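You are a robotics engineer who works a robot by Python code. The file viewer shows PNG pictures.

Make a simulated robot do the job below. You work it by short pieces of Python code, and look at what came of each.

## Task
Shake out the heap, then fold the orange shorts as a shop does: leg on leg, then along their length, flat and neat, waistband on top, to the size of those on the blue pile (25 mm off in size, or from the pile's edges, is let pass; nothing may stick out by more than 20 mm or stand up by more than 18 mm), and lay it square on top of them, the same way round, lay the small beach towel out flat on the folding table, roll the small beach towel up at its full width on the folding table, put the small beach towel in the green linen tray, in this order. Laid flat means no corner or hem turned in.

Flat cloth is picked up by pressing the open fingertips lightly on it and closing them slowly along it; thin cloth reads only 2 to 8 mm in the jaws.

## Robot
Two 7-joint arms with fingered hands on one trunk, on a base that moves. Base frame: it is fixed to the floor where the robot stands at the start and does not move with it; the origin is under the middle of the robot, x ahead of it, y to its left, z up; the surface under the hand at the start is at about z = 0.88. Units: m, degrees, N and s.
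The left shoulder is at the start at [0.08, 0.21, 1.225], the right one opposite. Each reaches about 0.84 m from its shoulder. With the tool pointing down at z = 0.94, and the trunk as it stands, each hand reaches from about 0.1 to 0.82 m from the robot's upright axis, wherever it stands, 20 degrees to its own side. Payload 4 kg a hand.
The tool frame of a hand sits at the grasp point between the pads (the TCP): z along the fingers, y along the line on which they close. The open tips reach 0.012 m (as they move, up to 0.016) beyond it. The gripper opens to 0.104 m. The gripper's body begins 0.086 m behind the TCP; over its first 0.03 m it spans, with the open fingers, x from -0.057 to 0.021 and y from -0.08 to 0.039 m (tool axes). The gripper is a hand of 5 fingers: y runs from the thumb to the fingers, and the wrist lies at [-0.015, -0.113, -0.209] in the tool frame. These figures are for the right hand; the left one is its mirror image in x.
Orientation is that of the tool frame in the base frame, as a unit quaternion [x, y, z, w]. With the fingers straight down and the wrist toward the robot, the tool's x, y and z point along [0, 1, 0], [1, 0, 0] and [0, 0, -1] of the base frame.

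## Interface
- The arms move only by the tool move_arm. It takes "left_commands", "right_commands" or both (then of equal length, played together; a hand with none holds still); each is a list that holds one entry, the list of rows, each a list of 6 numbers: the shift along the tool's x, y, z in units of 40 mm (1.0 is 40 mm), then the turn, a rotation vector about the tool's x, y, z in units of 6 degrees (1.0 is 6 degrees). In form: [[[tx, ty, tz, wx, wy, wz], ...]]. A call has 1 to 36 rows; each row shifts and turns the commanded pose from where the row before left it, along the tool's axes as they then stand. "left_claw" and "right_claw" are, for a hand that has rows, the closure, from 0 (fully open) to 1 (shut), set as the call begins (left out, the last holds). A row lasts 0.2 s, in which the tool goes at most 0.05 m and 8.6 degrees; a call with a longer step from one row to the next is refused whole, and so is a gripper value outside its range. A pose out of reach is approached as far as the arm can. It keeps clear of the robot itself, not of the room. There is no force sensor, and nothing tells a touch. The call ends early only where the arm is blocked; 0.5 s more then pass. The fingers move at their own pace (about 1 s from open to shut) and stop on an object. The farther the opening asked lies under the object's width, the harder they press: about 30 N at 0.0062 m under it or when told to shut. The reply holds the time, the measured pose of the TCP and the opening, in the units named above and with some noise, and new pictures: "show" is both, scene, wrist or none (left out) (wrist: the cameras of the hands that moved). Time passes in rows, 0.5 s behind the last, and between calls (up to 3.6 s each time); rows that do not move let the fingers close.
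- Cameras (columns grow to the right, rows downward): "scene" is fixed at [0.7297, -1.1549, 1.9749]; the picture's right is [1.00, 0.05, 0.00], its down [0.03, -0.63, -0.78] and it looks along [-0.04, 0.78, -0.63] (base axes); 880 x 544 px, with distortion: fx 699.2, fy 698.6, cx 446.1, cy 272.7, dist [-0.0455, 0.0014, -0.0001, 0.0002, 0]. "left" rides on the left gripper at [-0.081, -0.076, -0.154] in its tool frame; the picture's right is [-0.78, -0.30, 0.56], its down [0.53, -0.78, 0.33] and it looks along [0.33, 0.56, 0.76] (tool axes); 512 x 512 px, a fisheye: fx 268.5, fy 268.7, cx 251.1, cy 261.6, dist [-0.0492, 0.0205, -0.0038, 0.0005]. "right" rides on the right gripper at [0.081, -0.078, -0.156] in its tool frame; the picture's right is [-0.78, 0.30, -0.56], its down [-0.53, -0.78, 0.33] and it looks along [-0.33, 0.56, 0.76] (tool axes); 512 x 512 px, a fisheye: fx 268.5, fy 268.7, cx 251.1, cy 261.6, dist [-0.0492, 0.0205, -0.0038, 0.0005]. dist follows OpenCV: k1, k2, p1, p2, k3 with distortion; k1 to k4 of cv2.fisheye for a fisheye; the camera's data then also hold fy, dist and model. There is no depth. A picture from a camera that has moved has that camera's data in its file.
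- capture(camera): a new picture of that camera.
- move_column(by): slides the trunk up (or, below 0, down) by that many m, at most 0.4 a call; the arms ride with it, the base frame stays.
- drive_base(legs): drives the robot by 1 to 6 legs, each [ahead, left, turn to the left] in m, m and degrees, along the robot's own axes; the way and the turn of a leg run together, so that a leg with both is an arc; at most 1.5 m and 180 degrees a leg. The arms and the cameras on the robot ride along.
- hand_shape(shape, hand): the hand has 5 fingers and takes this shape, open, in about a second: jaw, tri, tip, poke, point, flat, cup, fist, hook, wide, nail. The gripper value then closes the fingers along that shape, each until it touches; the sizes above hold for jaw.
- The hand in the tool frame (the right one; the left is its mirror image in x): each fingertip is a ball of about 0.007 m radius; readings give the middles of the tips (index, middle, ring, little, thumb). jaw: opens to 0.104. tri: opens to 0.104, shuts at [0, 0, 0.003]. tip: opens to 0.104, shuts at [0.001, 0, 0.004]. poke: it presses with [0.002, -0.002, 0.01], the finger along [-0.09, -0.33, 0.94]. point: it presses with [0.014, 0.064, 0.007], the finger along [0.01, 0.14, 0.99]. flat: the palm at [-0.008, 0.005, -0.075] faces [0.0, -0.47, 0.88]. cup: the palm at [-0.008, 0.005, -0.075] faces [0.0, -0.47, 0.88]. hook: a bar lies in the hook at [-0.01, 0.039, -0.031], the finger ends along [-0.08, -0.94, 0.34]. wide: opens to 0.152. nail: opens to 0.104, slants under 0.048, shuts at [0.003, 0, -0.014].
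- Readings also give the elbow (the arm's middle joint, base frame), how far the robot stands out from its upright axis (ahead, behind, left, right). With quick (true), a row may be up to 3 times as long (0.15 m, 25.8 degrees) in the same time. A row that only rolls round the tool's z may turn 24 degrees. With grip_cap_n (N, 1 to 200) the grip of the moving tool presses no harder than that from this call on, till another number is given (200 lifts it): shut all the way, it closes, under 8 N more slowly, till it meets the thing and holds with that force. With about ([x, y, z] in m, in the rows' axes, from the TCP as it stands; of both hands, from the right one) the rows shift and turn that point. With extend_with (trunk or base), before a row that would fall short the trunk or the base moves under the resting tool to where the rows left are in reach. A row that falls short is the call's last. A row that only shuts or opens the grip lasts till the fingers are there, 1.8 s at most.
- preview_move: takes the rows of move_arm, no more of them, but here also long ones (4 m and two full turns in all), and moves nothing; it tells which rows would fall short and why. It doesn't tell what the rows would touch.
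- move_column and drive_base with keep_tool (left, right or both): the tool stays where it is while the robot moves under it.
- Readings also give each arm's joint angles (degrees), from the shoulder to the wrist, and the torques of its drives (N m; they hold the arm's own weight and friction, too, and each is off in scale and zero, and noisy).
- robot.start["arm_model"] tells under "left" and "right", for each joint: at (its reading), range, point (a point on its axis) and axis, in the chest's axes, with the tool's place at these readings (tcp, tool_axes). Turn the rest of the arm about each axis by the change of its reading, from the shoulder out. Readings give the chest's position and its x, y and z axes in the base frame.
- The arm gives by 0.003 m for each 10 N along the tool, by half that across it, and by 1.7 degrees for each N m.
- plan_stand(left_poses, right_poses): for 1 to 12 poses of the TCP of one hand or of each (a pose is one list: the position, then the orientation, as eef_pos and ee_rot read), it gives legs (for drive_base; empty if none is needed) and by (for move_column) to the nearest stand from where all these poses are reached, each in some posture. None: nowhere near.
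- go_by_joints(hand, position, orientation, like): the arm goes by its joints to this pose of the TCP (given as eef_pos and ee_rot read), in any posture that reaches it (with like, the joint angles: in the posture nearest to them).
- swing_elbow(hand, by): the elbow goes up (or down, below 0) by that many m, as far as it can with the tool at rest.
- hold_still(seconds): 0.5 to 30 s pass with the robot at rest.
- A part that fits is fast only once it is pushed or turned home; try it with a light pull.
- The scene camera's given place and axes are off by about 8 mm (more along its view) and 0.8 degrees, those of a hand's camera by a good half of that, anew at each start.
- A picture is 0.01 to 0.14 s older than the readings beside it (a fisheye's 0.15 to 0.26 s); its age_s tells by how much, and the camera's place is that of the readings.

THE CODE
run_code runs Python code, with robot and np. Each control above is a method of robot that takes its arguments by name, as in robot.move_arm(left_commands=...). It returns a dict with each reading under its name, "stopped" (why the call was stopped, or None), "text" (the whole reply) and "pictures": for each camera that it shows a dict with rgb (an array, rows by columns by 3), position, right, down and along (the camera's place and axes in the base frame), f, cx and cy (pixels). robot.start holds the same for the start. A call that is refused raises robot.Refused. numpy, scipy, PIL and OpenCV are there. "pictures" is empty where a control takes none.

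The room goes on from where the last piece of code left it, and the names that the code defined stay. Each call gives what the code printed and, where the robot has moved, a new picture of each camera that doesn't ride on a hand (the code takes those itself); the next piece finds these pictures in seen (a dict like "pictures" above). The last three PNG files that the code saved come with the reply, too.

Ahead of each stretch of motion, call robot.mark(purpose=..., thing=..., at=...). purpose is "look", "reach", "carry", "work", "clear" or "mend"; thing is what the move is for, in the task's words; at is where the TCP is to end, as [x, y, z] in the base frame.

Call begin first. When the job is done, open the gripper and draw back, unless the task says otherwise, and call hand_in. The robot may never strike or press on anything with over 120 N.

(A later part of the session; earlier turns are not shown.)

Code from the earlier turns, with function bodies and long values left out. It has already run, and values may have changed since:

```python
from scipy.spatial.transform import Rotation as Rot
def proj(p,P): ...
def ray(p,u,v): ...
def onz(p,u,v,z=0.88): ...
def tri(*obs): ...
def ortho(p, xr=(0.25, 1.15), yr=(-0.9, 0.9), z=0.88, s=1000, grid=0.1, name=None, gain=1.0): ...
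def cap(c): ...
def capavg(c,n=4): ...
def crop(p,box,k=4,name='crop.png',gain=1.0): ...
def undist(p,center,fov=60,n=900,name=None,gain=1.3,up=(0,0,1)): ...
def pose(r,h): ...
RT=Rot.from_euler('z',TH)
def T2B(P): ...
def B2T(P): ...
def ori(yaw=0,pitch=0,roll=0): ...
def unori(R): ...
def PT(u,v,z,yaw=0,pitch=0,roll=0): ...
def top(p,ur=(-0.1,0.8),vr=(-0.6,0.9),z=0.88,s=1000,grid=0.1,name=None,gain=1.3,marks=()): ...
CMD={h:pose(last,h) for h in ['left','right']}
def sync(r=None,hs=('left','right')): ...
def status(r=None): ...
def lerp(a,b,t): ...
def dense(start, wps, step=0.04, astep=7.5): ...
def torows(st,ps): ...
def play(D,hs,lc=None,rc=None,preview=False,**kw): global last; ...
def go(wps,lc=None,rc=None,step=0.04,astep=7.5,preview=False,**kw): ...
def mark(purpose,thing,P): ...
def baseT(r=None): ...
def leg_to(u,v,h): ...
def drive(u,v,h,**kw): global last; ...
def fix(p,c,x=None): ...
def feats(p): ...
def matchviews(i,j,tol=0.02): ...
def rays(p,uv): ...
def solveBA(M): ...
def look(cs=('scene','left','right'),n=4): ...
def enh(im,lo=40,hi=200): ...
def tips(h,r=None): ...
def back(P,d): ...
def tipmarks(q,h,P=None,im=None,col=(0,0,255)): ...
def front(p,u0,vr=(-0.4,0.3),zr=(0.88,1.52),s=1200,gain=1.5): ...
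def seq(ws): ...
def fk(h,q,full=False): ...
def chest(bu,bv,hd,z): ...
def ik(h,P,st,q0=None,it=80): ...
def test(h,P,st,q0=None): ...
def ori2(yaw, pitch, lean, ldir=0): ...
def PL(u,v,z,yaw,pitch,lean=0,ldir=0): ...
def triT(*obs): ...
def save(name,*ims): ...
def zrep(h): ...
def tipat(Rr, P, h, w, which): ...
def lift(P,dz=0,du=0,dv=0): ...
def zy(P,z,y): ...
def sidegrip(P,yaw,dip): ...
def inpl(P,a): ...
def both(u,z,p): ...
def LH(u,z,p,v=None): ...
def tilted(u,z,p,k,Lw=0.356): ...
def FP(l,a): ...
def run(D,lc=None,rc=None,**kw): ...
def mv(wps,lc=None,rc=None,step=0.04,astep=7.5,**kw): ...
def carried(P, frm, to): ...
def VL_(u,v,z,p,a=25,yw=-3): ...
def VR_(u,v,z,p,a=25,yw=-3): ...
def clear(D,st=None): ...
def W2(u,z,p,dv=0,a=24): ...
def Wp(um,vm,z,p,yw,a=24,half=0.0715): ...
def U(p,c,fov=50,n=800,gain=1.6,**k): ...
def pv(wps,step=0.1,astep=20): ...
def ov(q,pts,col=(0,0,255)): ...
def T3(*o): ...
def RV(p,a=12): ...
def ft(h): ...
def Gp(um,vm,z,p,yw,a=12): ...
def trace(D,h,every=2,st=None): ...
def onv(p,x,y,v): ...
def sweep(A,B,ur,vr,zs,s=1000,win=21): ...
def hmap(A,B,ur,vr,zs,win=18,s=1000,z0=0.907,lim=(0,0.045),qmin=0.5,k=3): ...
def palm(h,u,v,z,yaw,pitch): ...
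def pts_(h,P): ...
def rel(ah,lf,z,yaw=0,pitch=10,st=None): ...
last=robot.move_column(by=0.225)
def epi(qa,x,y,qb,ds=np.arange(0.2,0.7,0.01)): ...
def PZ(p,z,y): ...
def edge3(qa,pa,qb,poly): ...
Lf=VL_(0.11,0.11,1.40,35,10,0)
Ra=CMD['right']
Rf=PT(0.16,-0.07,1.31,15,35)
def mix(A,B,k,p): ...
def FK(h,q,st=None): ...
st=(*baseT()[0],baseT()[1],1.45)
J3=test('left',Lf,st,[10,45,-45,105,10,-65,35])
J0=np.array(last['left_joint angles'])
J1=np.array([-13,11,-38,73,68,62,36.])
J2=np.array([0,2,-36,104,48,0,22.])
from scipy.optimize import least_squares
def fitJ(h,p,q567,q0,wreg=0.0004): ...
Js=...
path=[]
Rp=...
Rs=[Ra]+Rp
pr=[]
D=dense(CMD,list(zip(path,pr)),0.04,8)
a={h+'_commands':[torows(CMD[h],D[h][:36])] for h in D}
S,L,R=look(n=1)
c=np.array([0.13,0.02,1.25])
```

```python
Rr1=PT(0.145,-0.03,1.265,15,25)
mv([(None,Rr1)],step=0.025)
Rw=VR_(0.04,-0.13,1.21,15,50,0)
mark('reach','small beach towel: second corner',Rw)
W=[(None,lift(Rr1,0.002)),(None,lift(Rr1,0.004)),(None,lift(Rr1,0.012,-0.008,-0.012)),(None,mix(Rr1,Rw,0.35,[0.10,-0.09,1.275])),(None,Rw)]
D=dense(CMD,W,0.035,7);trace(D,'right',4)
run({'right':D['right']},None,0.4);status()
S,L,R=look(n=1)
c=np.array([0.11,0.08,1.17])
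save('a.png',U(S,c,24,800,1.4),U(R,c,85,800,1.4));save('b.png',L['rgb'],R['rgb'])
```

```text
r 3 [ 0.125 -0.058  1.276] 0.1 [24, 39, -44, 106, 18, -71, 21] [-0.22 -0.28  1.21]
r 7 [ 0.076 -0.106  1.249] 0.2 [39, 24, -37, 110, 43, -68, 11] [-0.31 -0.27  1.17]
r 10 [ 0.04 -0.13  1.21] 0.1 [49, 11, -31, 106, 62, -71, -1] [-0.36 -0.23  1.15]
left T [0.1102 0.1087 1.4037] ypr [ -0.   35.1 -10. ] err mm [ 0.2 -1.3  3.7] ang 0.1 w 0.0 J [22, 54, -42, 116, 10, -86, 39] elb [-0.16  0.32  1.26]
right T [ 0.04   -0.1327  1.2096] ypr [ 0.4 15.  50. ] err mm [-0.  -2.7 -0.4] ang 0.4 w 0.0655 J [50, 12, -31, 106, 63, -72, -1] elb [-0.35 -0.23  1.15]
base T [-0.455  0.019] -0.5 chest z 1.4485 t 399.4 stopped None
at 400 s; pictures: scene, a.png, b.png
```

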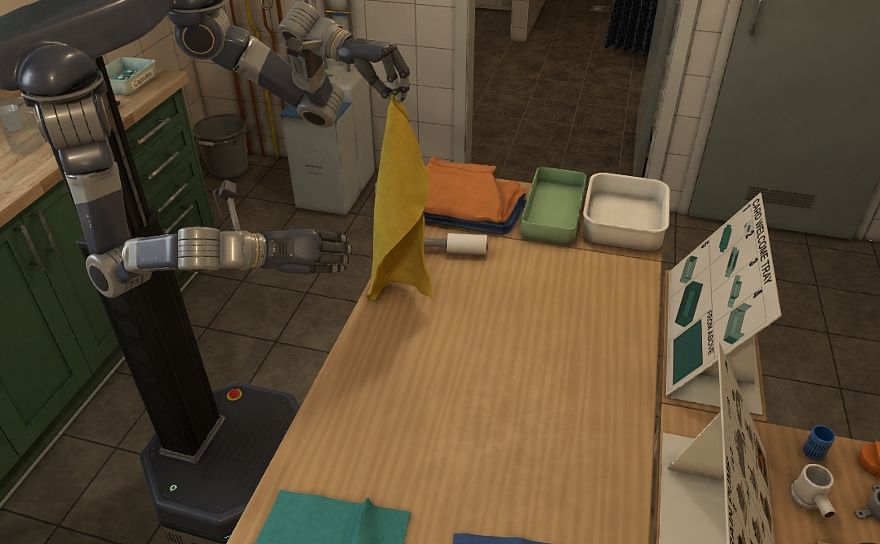

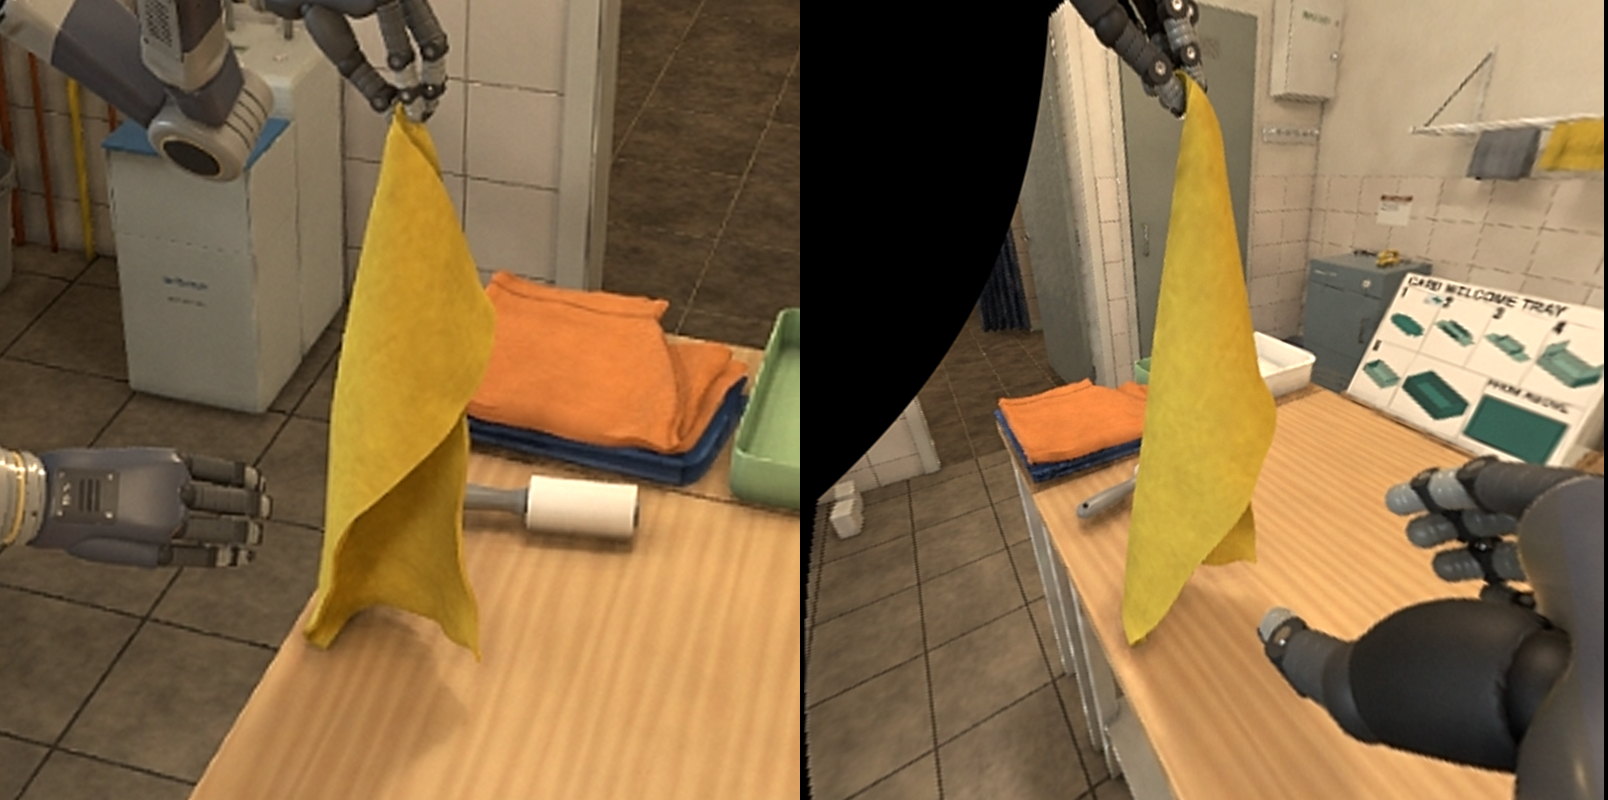

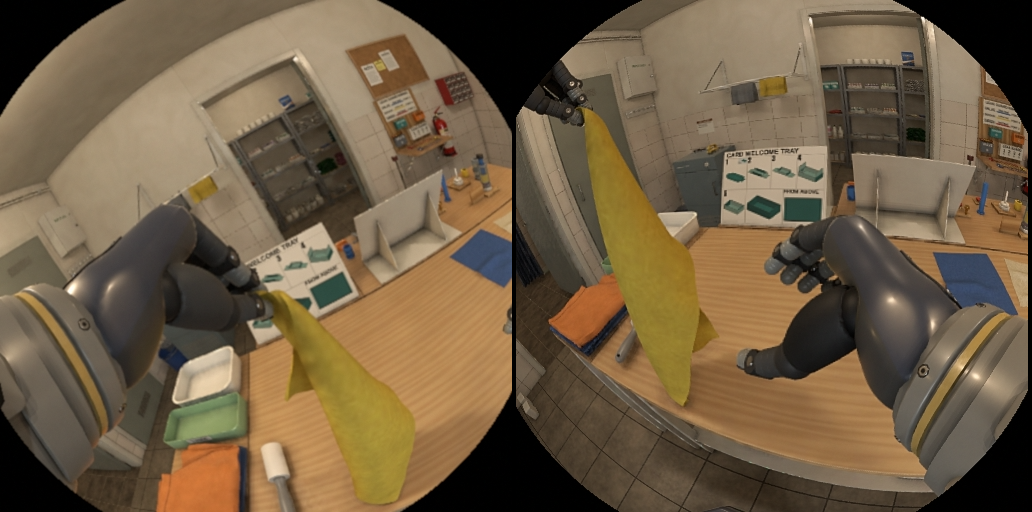

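```python
S,L,R=look(n=1)
c=np.array([0.14,0.06,1.2])
qS=undist(S,T2B(c),17,900,gain=1.4);qR=undist(R,T2B(c),65,900,gain=1.4);qL=undist(L,T2B(c),60,900,gain=1.4,up=RT.apply([1,0,0]))
save('a.png',qS['rgb'],qR['rgb']);save('b.png',qL['rgb'])
print(B2T(L['position']),B2T(R['position']))
```

```text
[-0.06108684  0.0557251   1.49744613] [-0.07991737 -0.2068472   1.34936822]
at 403 s; pictures: a.png, b.png
```

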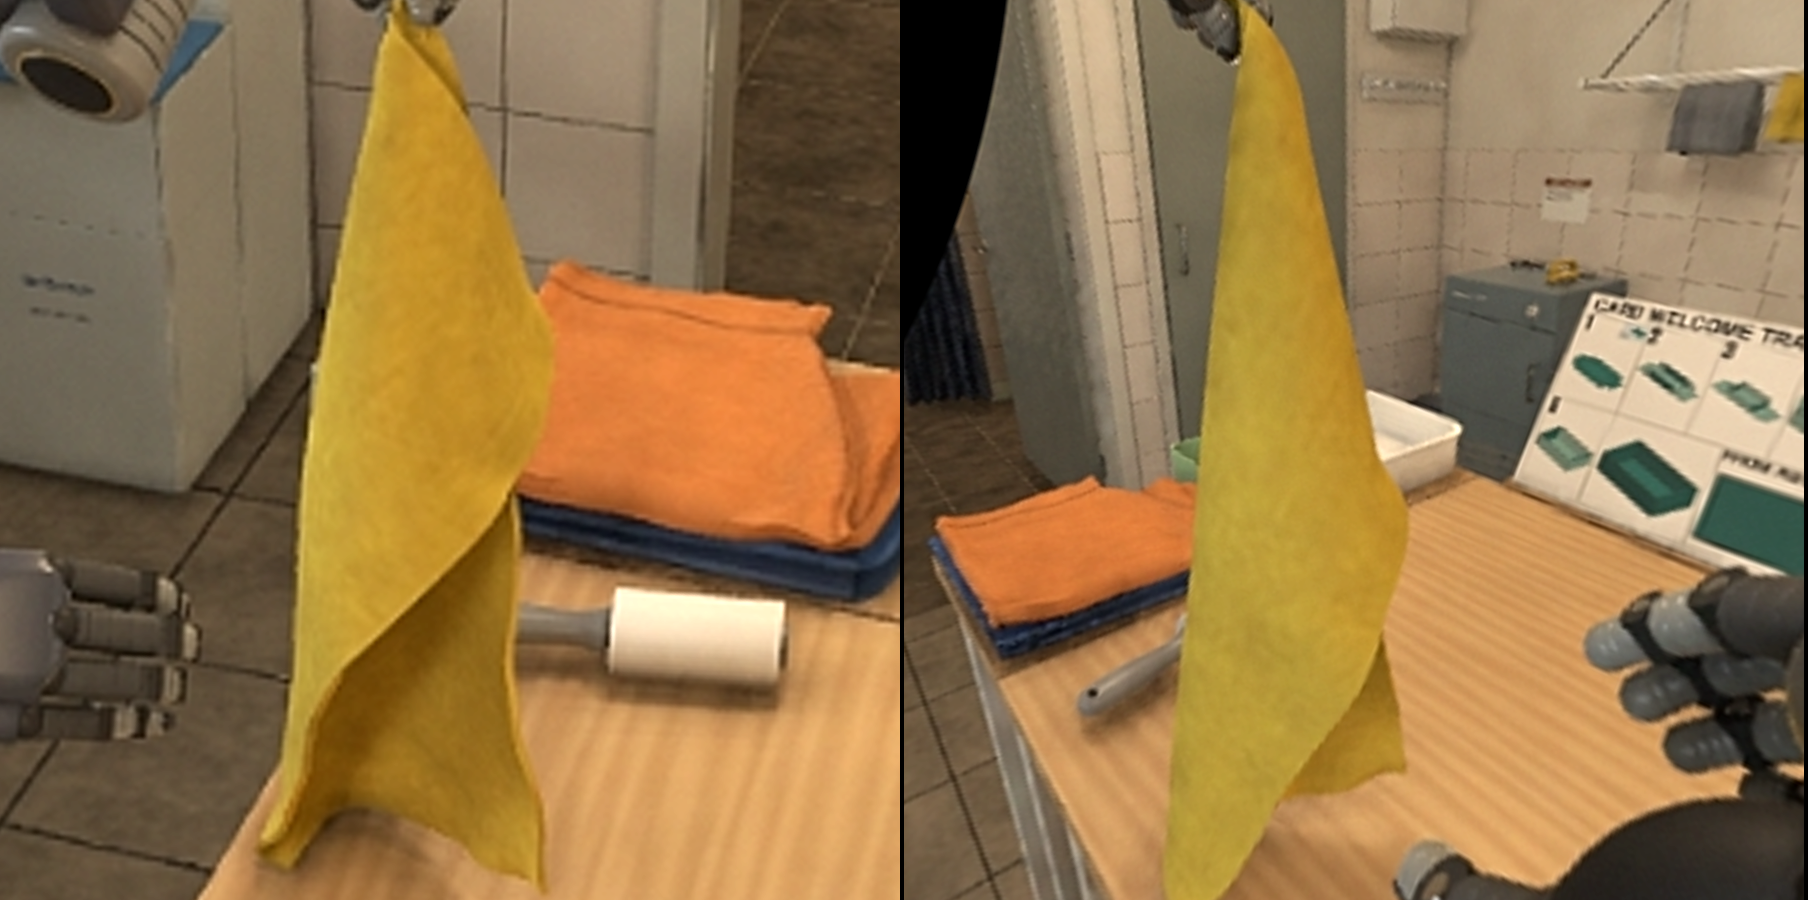

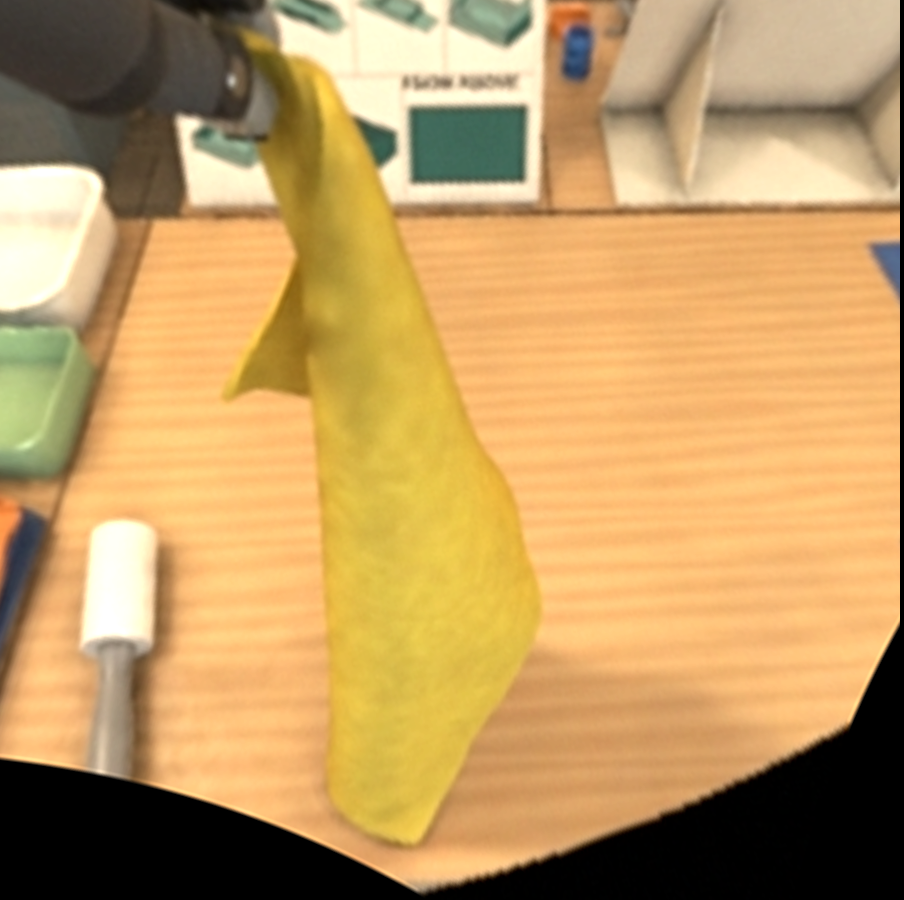

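```python
A0=pose(last,'left')[0]
for d in np.arange(0.33,0.44,0.01):
    X=qL['position']+ray(qL,225,398)*d;print(round(d,2),B2T(X).round(3),round(np.linalg.norm(X-A0),3),proj(qS,X).round(),proj(qR,X).round())
print('C2',T3((qS,545,890),(qR,502,771)),np.linalg.norm(tri((qS,545,890),(qR,502,771))[0]-A0))
print('spiral');E=edge3(qS,[(553,360),(535,450),(480,545),(400,615),(340,675)],qR,[(478,460),(503,520),(480,630),(440,715),(380,800),(320,895)])
```

```text
0.33 [0.134 0.151 1.248] 0.162 [496. 268.] [344. 331.]
0.34 [0.139 0.154 1.241] 0.171 [509. 281.] [351. 341.]
0.35 [0.145 0.156 1.233] 0.18 [522. 293.] [357. 350.]
0.36 [0.151 0.159 1.226] 0.189 [535. 305.] [363. 359.]
0.37 [0.157 0.162 1.218] 0.199 [548. 318.] [369. 368.]
0.38 [0.163 0.165 1.211] 0.208 [560. 330.] [375. 377.]
0.39 [0.169 0.168 1.203] 0.217 [573. 342.] [380. 385.]
0.4 [0.175 0.171 1.196] 0.227 [586. 354.] [386. 393.]
0.41 [0.181 0.174 1.188] 0.236 [598. 366.] [391. 400.]
0.42 [0.187 0.177 1.181] 0.245 [611. 377.] [396. 408.]
0.43 [0.193 0.179 1.173] 0.255 [623. 389.] [400. 415.]
C2 (array([0.1901, 0.0621, 0.9338]), array([1.9, 1.9])) 0.4788937459235195
spiral
[0.1761 0.0945 1.2023] [478. 460.] 59.5
[0.1749 0.0812 1.1847] [478. 460.] 15.6
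[0.161  0.0416 1.1618] [501. 514.] 0.3
[0.129  0.0175 1.1303] [486. 603.] 0.1
[0.1    0.0112 1.0917] [450. 693.] 0.1
at 403 s; pictures: none, as the robot has not moved
```

```python
L2=VL_(-0.01,0.17,1.44,40,0,-103)
W=[(mix(CMD['left'],L2,0.12,[0.09,0.12,1.44]),None),(L2,None)]
D=dense(CMD,W,0.03,6);print(len(D['left']));trace(D,'left',3)
mark('work','small beach towel: turn the second corner to the right hand',L2)
run({'left':D['left']});status()
S,L,R=look(n=1)
c=np.array([0.02,0.13,1.24])
save('a.png',U(S,c,20,900,1.4),U(R,c,65,900,1.4));save('b.png',L['rgb'],R['rgb'])
```

```text
17
l 2 [0.083 0.123 1.44 ] 0.2 [30, 56, -32, 117, 39, -81, 22] [-0.17  0.36  1.27]
l 5 [0.063 0.133 1.44 ] 0.1 [37, 54, -27, 112, 65, -77, 1] [-0.19  0.37  1.26]
l 8 [0.043 0.143 1.44 ] 0.1 [39, 55, -23, 103, 86, -82, -18] [-0.2   0.38  1.26]
l 11 [0.023 0.153 1.44 ] 0.1 [37, 58, -21, 91, 101, -92, -32] [-0.19  0.38  1.27]
l 14 [0.003 0.163 1.44 ] 0.0 [35, 62, -20, 80, 112, -104, -42] [-0.17  0.38  1.29]
l 16 [-0.01  0.17  1.44] 0.0 [32, 65, -20, 73, 118, -112, -48] [-0.15  0.37  1.31]
left T [-0.0095  0.1711  1.4441] ypr [-103.   40.    0.] err mm [0.5 1.1 4.1] ang 0.0 w 0.0 J [36, 67, -26, 73, 123, -109, -49] elb [-0.16  0.39  1.32]
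right T [ 0.0401 -0.1319  1.2099] ypr [ 0.4 15.  50. ] err mm [ 0.1 -1.9 -0.1] ang 0.4 w 0.0655 J [50, 12, -31, 106, 63, -72, -1] elb [-0.35 -0.23  1.15]
base T [-0.455  0.019] -0.5 chest z 1.4489 t 406.8 stopped None
at 407 s; pictures: scene, a.png, b.png
```

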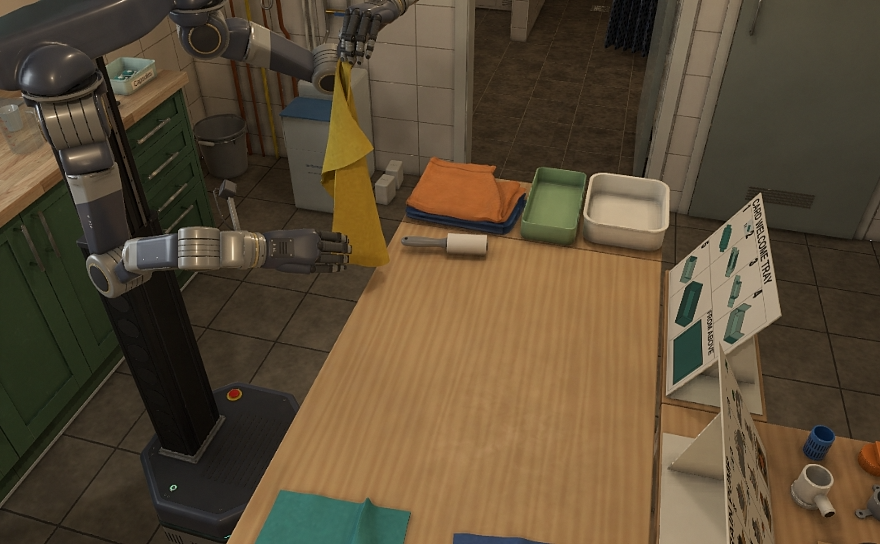

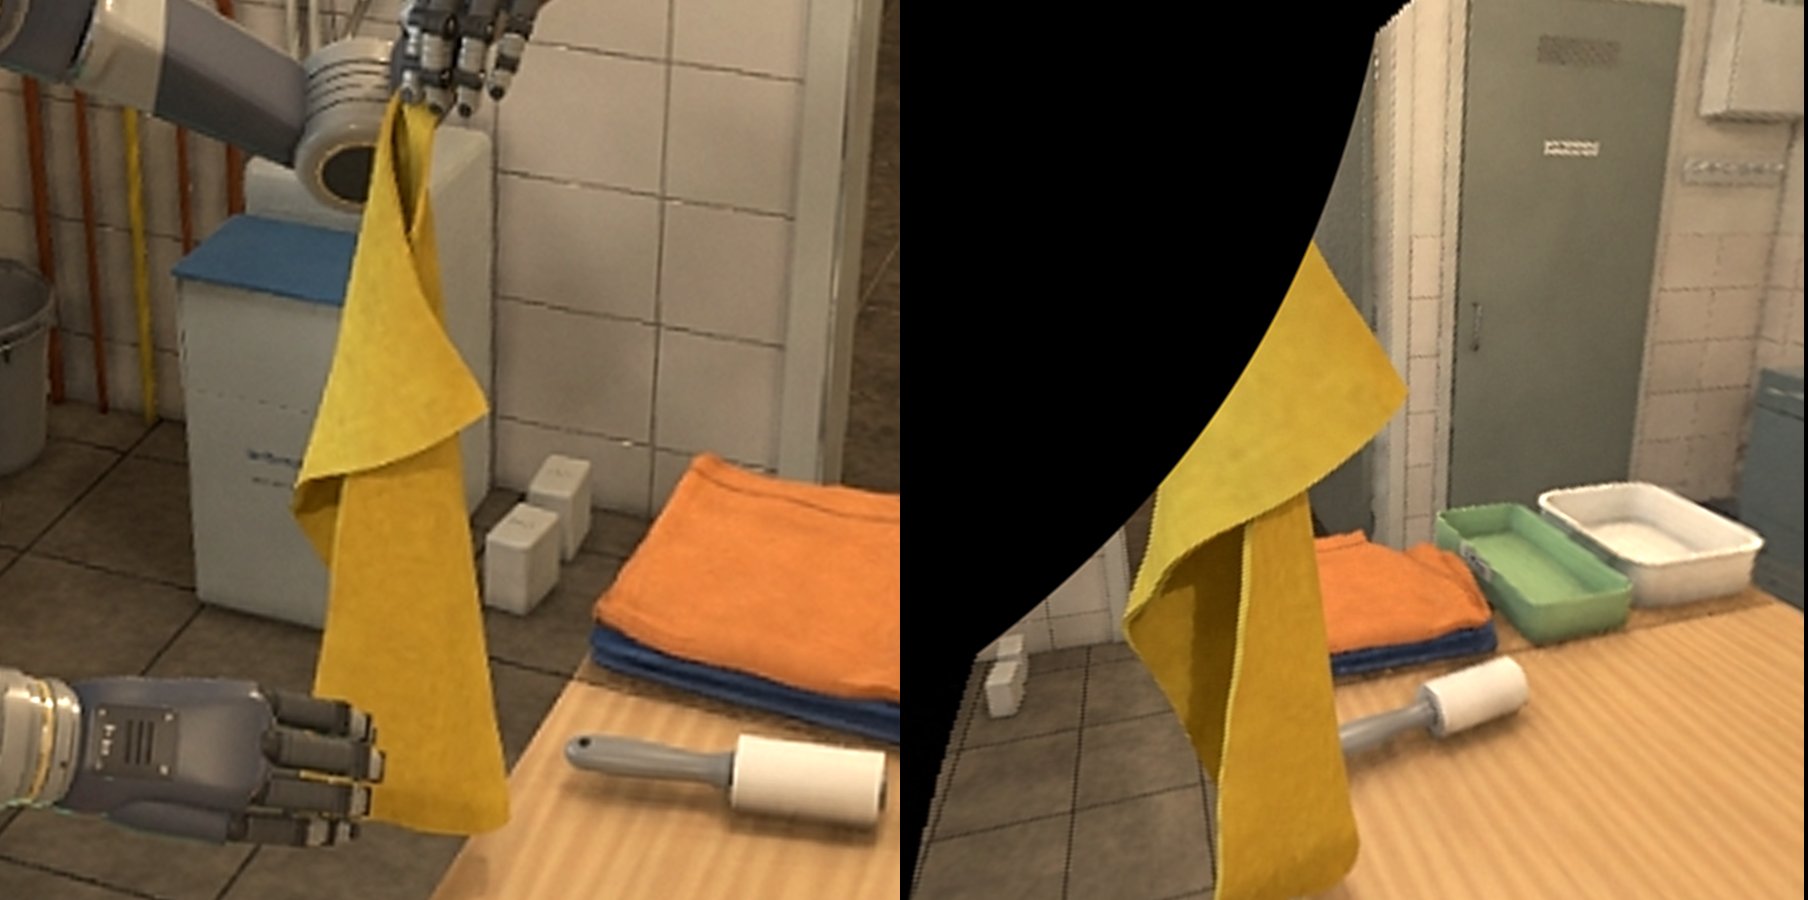

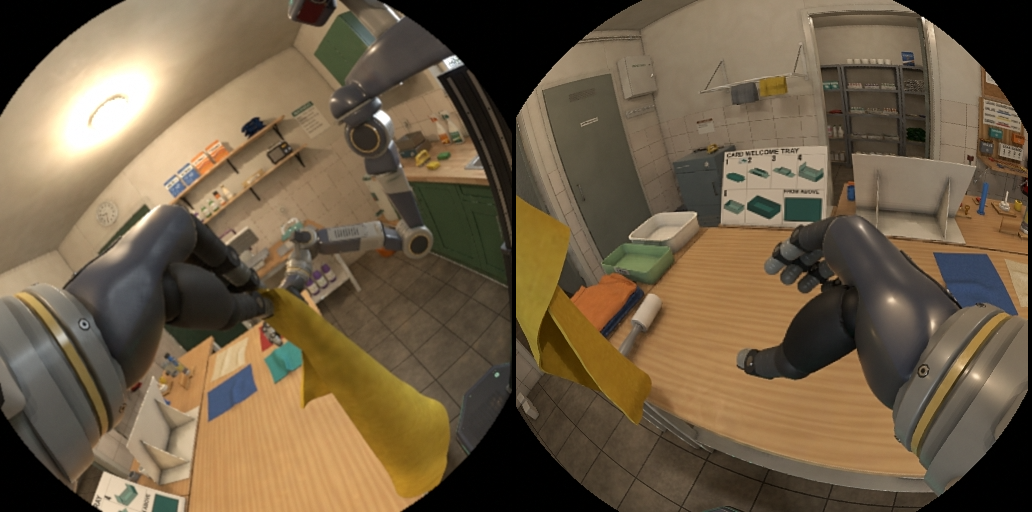

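```python
S,L,R=look(n=1)
c=np.array([0.02,0.11,1.27])
qS=undist(S,T2B(c),10,900,gain=1.4);qR=undist(R,T2B(c),40,900,gain=1.4);qL=undist(L,T2B(c),50,900,gain=1.4)
save('a.png',qS['rgb'],qR['rgb']);save('b.png',qL['rgb']);print(B2T(L['position']))
```

```text
[-0.05198061  0.35706951  1.5131381 ]
at 411 s; pictures: a.png, b.png
```

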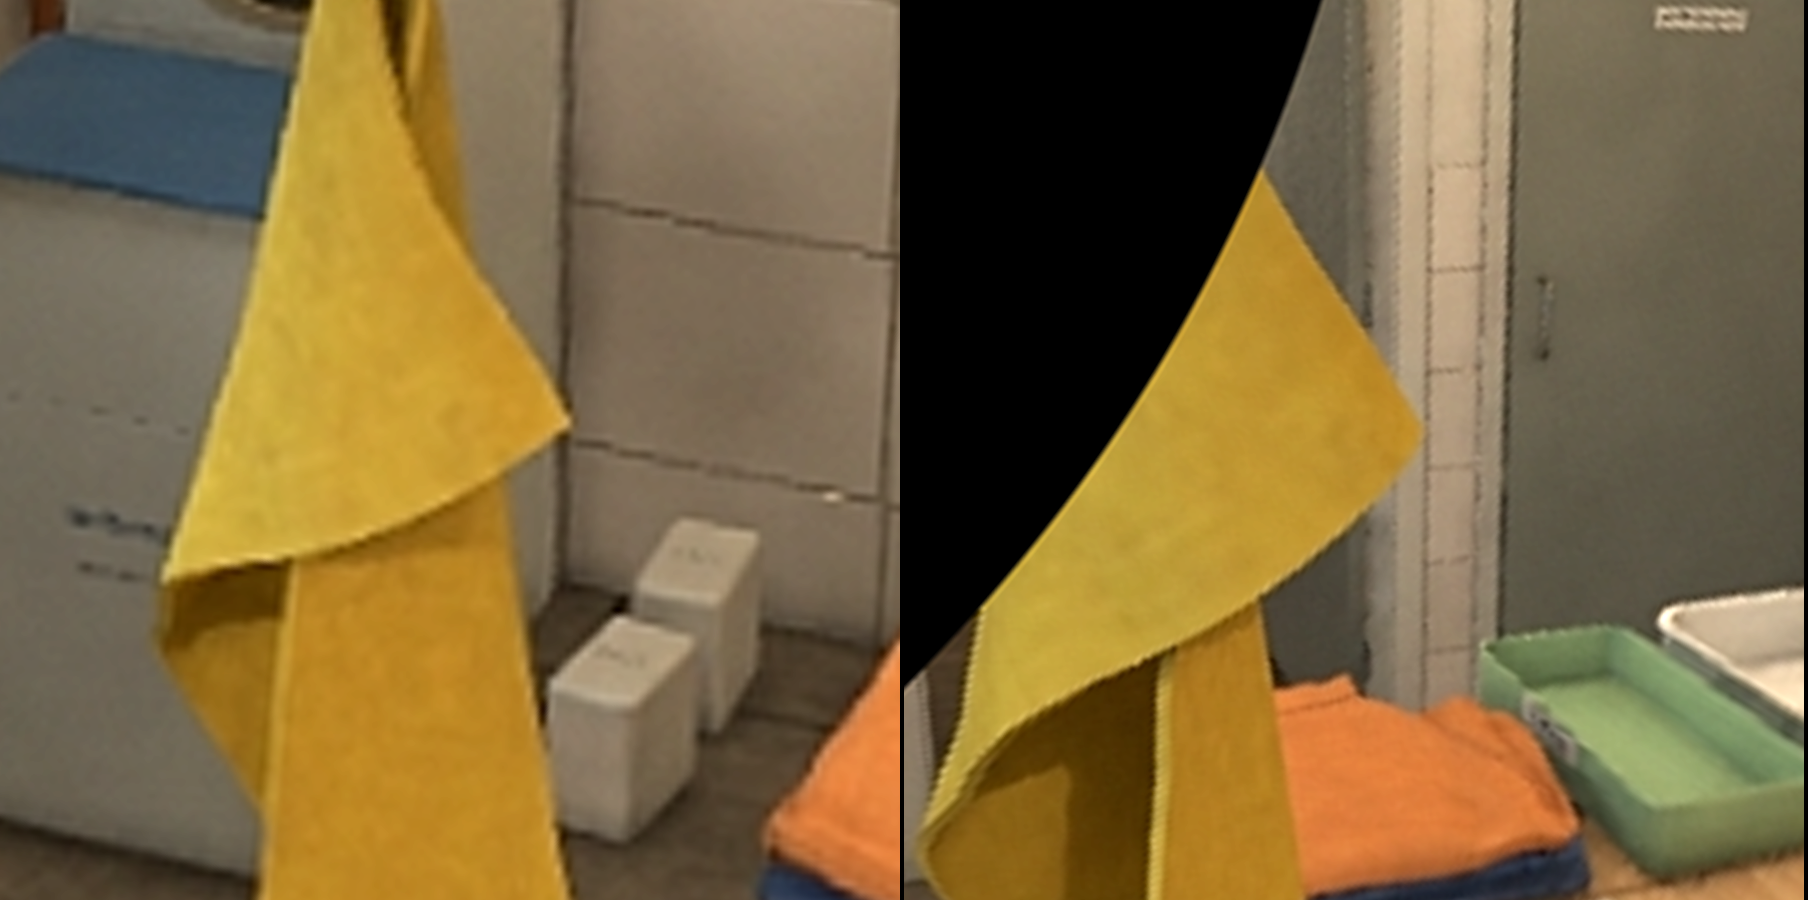

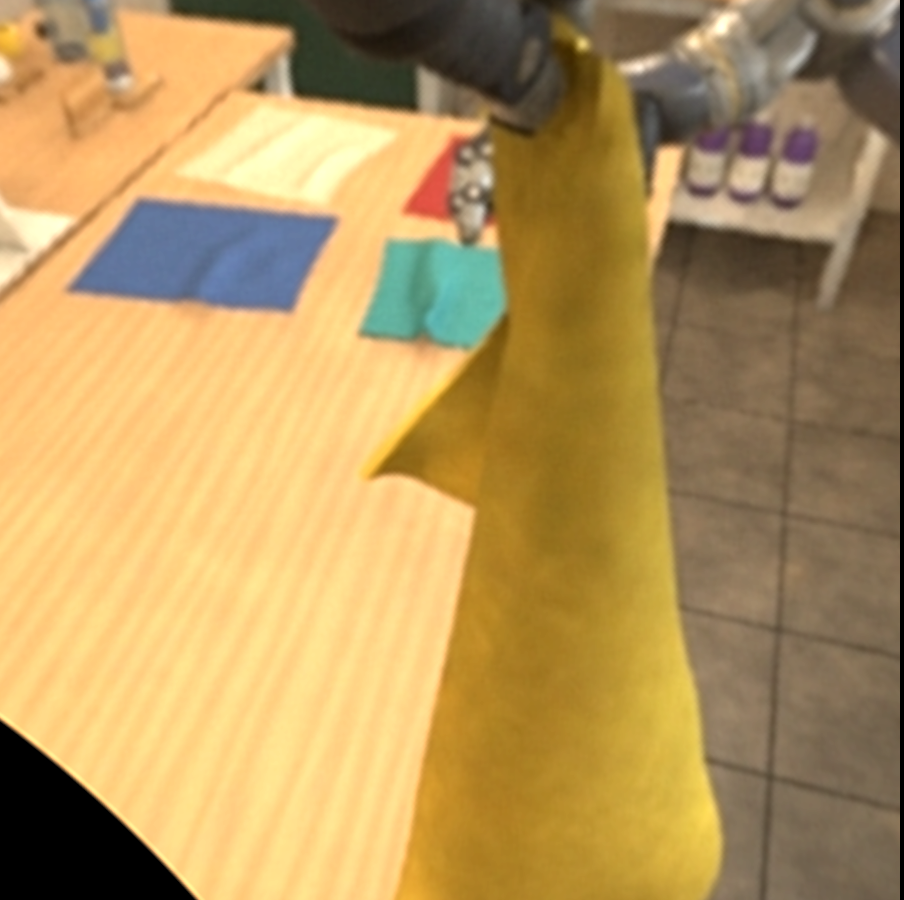

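```python
C3,e=T3((qS,572,422),(qR,520,432),(qL,366,474));print(C3,e,np.linalg.norm(T2B(C3)-pose(last,'left')[0]))
print('short');E1=edge3(qS,[(548,385),(520,342),(480,280)],qL,[(366,474),(430,400),(505,320)])
print('short R');E1=edge3(qS,[(548,385),(520,342),(480,280)],qR,[(520,432),(440,300),(360,175)])
print('long');E2=edge3(qS,[(540,450),(500,475),(430,513),(340,548)],qR,[(520,440),(450,520),(356,600),(260,655),(150,710)])
```

```text
[0.0472 0.1317 1.2709] [3.  2.7 2.3] 0.18645187126376167
short
[0.0394 0.1364 1.2819] [374. 465.] 0.0
[0.0312 0.1349 1.2949] [397. 438.] 0.1
[0.0196 0.1331 1.3134] [431. 399.] 0.1
short R
[0.0403 0.1342 1.2832] [491. 383.] 0.1
[0.0321 0.133  1.296 ] [466. 343.] 0.1
[0.0202 0.1315 1.3143] [428. 281.] 0.0
long
[0.0439 0.1196 1.2696] [520. 440.] 1.2
[0.0346 0.1119 1.264 ] [498. 466.] 0.0
[0.0179 0.1002 1.254 ] [454. 516.] 0.0
[-0.0037  0.0855  1.2455] [391. 571.] 0.0
at 411 s; pictures: none, as the robot has not moved
```

```python
C3=np.array([0.047,0.134,1.271]);sh=np.array([-0.53,-0.03,0.85]);lo=np.array([-0.63,-0.66,-0.39]);sh/=np.linalg.norm(sh);lo-=sh*(lo@sh);lo/=np.linalg.norm(lo)
apex=B2T(pose(last,'left')[0]);st=(*baseT()[0],baseT()[1],1.449)
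def rgrip(ap,dyaw,V,mis):
    Q=Rot.from_euler('z',dyaw,degrees=True);p=np.array(ap)+Q.apply(C3+0.017*sh+0.017*lo-apex)
    z=lo*np.cos(np.radians(V))+sh*np.sin(np.radians(V));y=np.cross(lo,sh)
    M=Rot.from_euler('z',dyaw-mis,degrees=True)
    P=PZ(p,M.apply(z),M.apply(y));return (P[0]+P[1].apply([-0.003,0,-0.0035]),P[1])
def walk(h,P,n=8):
    q=last[h+'_joint angles']
    for k in range(1,n+1): q,e,pts=ik(h,lerp(CMD[h],P,k/n),st,q,25)
    return q,e
res=[]
for au in (-0.14,-0.08,-0.02):
  for av in (0.0,0.08,0.16):
    for dy in (0,-15,-30):
      for lp in (40,55):
        ql,el=walk('left',VL_(au,av,1.44,lp,0,-103+dy),4)
        if el>0.002: continue
        for V in (25,45):
            qr,er=walk('right',rgrip((au,av,1.444),dy,V,40))
            if er<0.002: res.append((max(abs(ql[5]),abs(qr[5])).round(),au,av,dy,lp,V,ql.round().astype(int).tolist(),qr.round().astype(int).tolist()))
for r in sorted(res)[:14]: print(r)
```

```text
(np.float64(105.0), -0.14, 0.08, -15, 40, 45, [30, 58, -30, 99, 128, -101, -37], [21, 30, -39, 73, 113, -105, 34])
(np.float64(105.0), -0.14, 0.08, -15, 55, 45, [29, 47, -27, 99, 132, -98, -41], [21, 30, -39, 73, 113, -105, 34])
(np.float64(106.0), -0.14, 0.08, -30, 55, 25, [22, 52, -29, 88, 139, -106, -45], [29, 27, -40, 91, 100, -102, 35])
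(np.float64(106.0), -0.14, 0.08, -30, 55, 45, [22, 52, -29, 88, 139, -106, -45], [33, 15, -39, 89, 104, -99, 39])
(np.float64(106.0), -0.14, 0.16, 0, 40, 45, [45, 55, -24, 104, 130, -105, -31], [-3, 46, -39, 47, 119, -106, 25])
(np.float64(106.0), -0.14, 0.16, 0, 55, 45, [45, 43, -22, 104, 133, -102, -35], [-3, 46, -39, 47, 119, -106, 25])
(np.float64(107.0), -0.08, 0.08, -15, 40, 45, [26, 63, -30, 84, 126, -104, -45], [14, 41, -36, 56, 116, -107, 28])
(np.float64(107.0), -0.08, 0.08, -15, 55, 45, [25, 54, -27, 84, 131, -101, -48], [14, 41, -36, 56, 116, -107, 28])
(np.float64(108.0), -0.14, 0.08, -15, 40, 25, [30, 58, -30, 99, 128, -101, -37], [18, 39, -40, 74, 107, -108, 27])
(np.float64(108.0), -0.14, 0.08, -15, 55, 25, [29, 47, -27, 99, 132, -98, -41], [18, 39, -40, 74, 107, -108, 27])
(np.float64(108.0), -0.14, 0.16, -15, 55, 25, [38, 48, -24, 94, 140, -108, -39], [7, 42, -41, 70, 106, -98, 27])
(np.float64(108.0), -0.14, 0.16, -15, 55, 45, [38, 48, -24, 94, 140, -108, -39], [9, 32, -40, 70, 114, -94, 32])
(np.float64(109.0), -0.14, 0.08, -30, 40, 25, [22, 62, -31, 89, 135, -109, -43], [29, 27, -40, 91, 100, -102, 35])
(np.float64(109.0), -0.14, 0.08, -30, 40, 45, [22, 62, -31, 89, 135, -109, -43], [33, 15, -39, 89, 104, -99, 39])
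at 411 s; pictures: none, as the robot has not moved
```

```python
L3=VL_(-0.14,0.085,1.44,48,0,-122)
Rg=rgrip((-0.14,0.085,1.444),-19,42,40);Rp=back(Rg,0.075);print(B2T(Rg[0]),RT.inv().apply(Rg[1].apply(np.eye(3))).round(2))
Rm=mix(CMD['right'],Rp,0.55,[0.05,-0.05,1.24])
W=[(lerp(CMD['left'],L3,0.65),Rm),(L3,Rp)]
D=dense(CMD,W,0.02,7);print(len(D['left']));trace(D,'left',5);trace(D,'right',3)
mark('reach','small beach towel: second corner',Rg)
run(D,None,0.42);status()
S,L,R=look(n=1)
c=B2T(Rg[0])
save('a.png',U(S,c,16,900,1.4),U(R,c,65,900,1.4));save('b.png',U(L,c,60,900,1.4))
```

```text
[-0.11915299  0.02461597  1.27468099] [[ 0.37  0.2   0.91]
 [ 0.34  0.88 -0.33]
 [-0.86  0.44  0.26]]
14
l 4 [-0.063  0.135  1.44 ] 0.0 [33, 61, -27, 83, 127, -107, -45] [-0.17  0.37  1.29]
l 9 [-0.11   0.105  1.44 ] 0.2 [31, 56, -28, 91, 131, -104, -42] [-0.17  0.36  1.27]
l 13 [-0.14   0.085  1.44 ] 0.2 [28, 53, -29, 96, 133, -102, -40] [-0.18  0.35  1.26]
r 2 [ 0.044 -0.1    1.221] 0.1 [43, 25, -33, 94, 73, -79, 10] [-0.31 -0.28  1.17]
r 5 [ 0.047 -0.07   1.232] 0.1 [35, 36, -33, 78, 85, -86, 14] [-0.25 -0.3   1.2 ]
r 8 [ 0.033 -0.043  1.243] 0.0 [27, 43, -33, 64, 96, -94, 16] [-0.21 -0.29  1.22]
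r 11 [-0.02  -0.022  1.25 ] 0.0 [22, 41, -34, 59, 105, -104, 21] [-0.21 -0.27  1.21]
r 13 [-0.055 -0.008  1.255] 0.0 [19, 39, -35, 57, 112, -109, 25] [-0.22 -0.26  1.21]
left T [-0.1404  0.0845  1.4422] ypr [-122.1   48.1    0. ] err mm [-0.4 -0.5  2.2] ang 0.1 w 0.0 J [31, 55, -32, 97, 135, -100, -41] elb [-0.17  0.36  1.26]
right T [-0.0553 -0.009   1.2549] ypr [ 68.7 -19.3 105.8] err mm [-0.8 -0.9 -0.2] ang 0.3 w 0.0604 J [19, 38, -34, 58, 111, -110, 26] elb [-0.22 -0.26  1.2 ]
base T [-0.455  0.019] -0.5 chest z 1.4485 t 414.7 stopped None
at 415 s; pictures: scene, a.png, b.png
```

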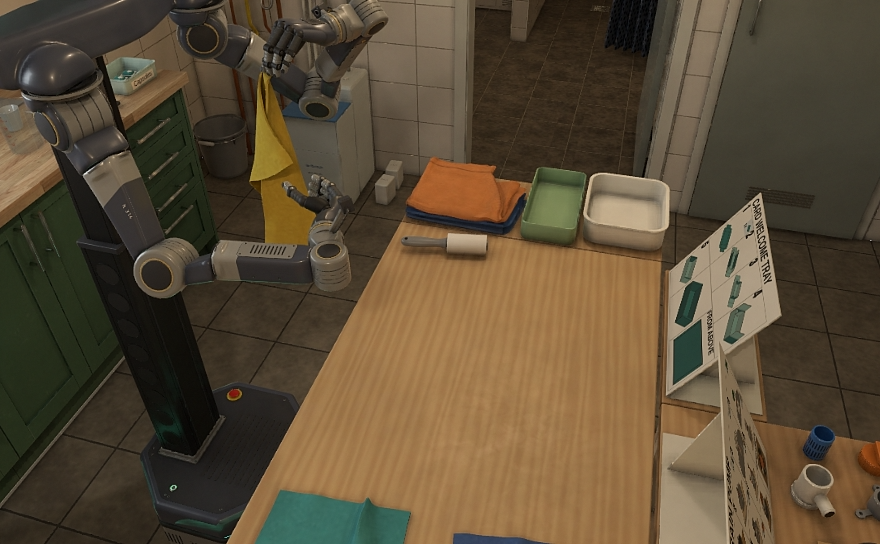

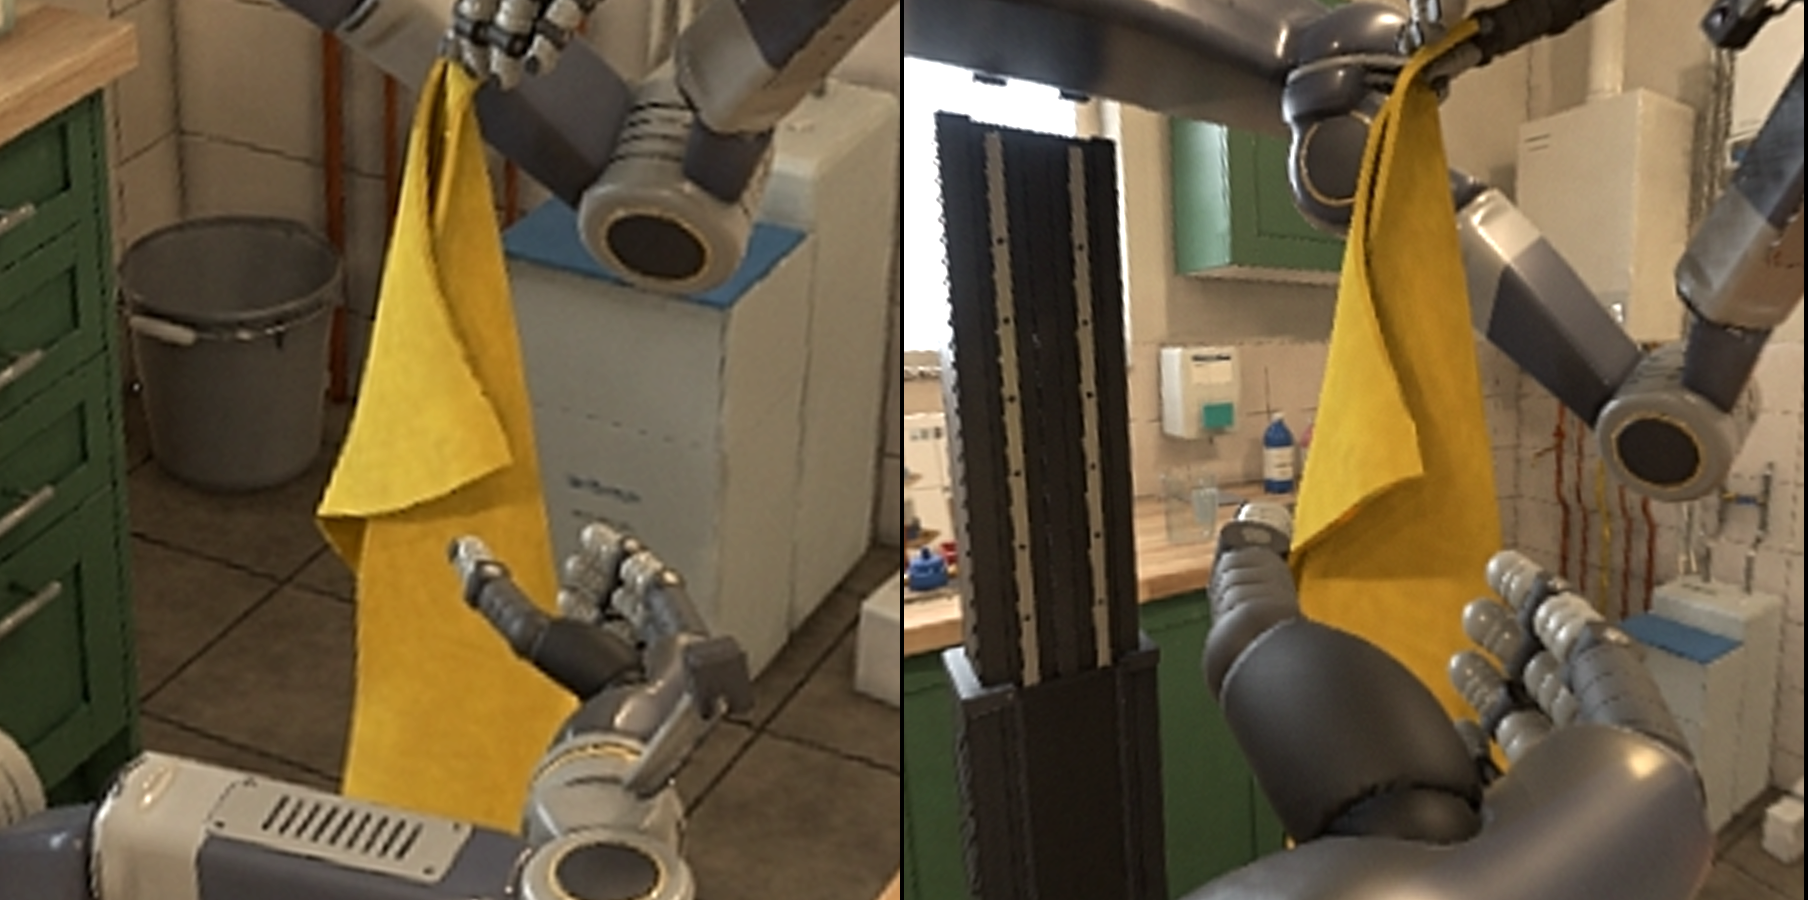

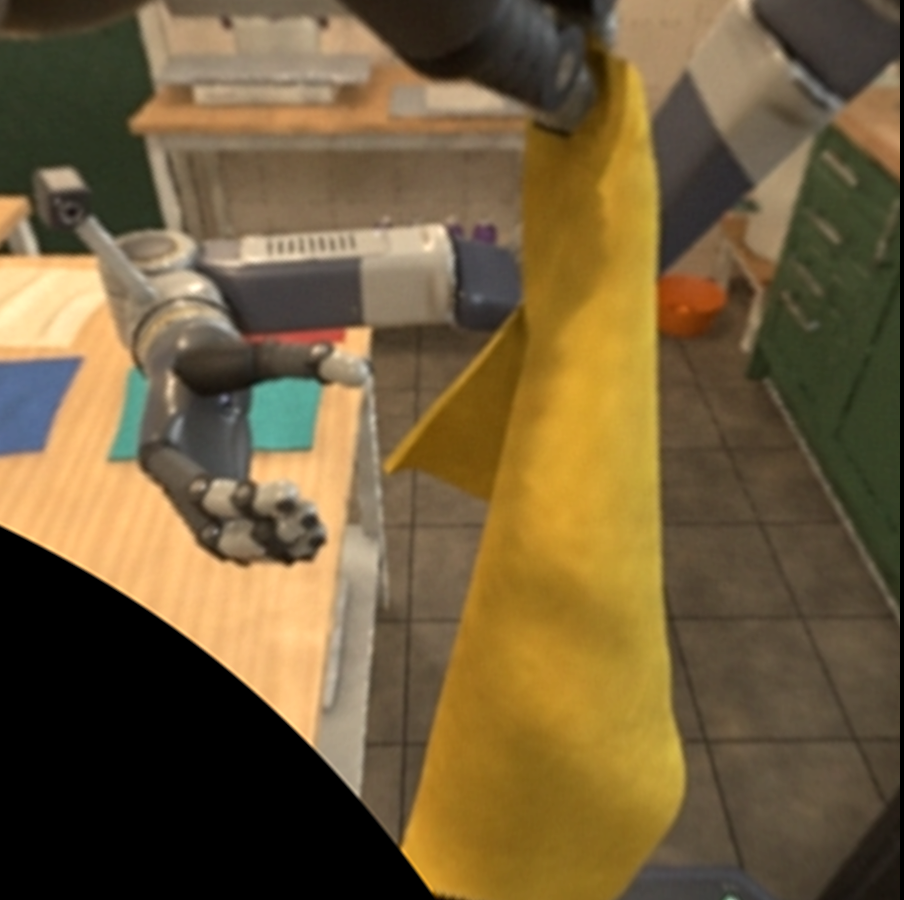

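```python
S,L,R=look(n=1)
c=B2T(Rg[0])+[0,0,0.01]
qS=undist(S,T2B(c),8,900,gain=1.4);qR=undist(R,T2B(c),40,900,gain=1.4);qL=undist(L,T2B(c),36,900,gain=1.4)
save('a.png',qS['rgb'],qR['rgb']);save('b.png',qL['rgb'])
```

```text
at 418 s; pictures: a.png, b.png
```

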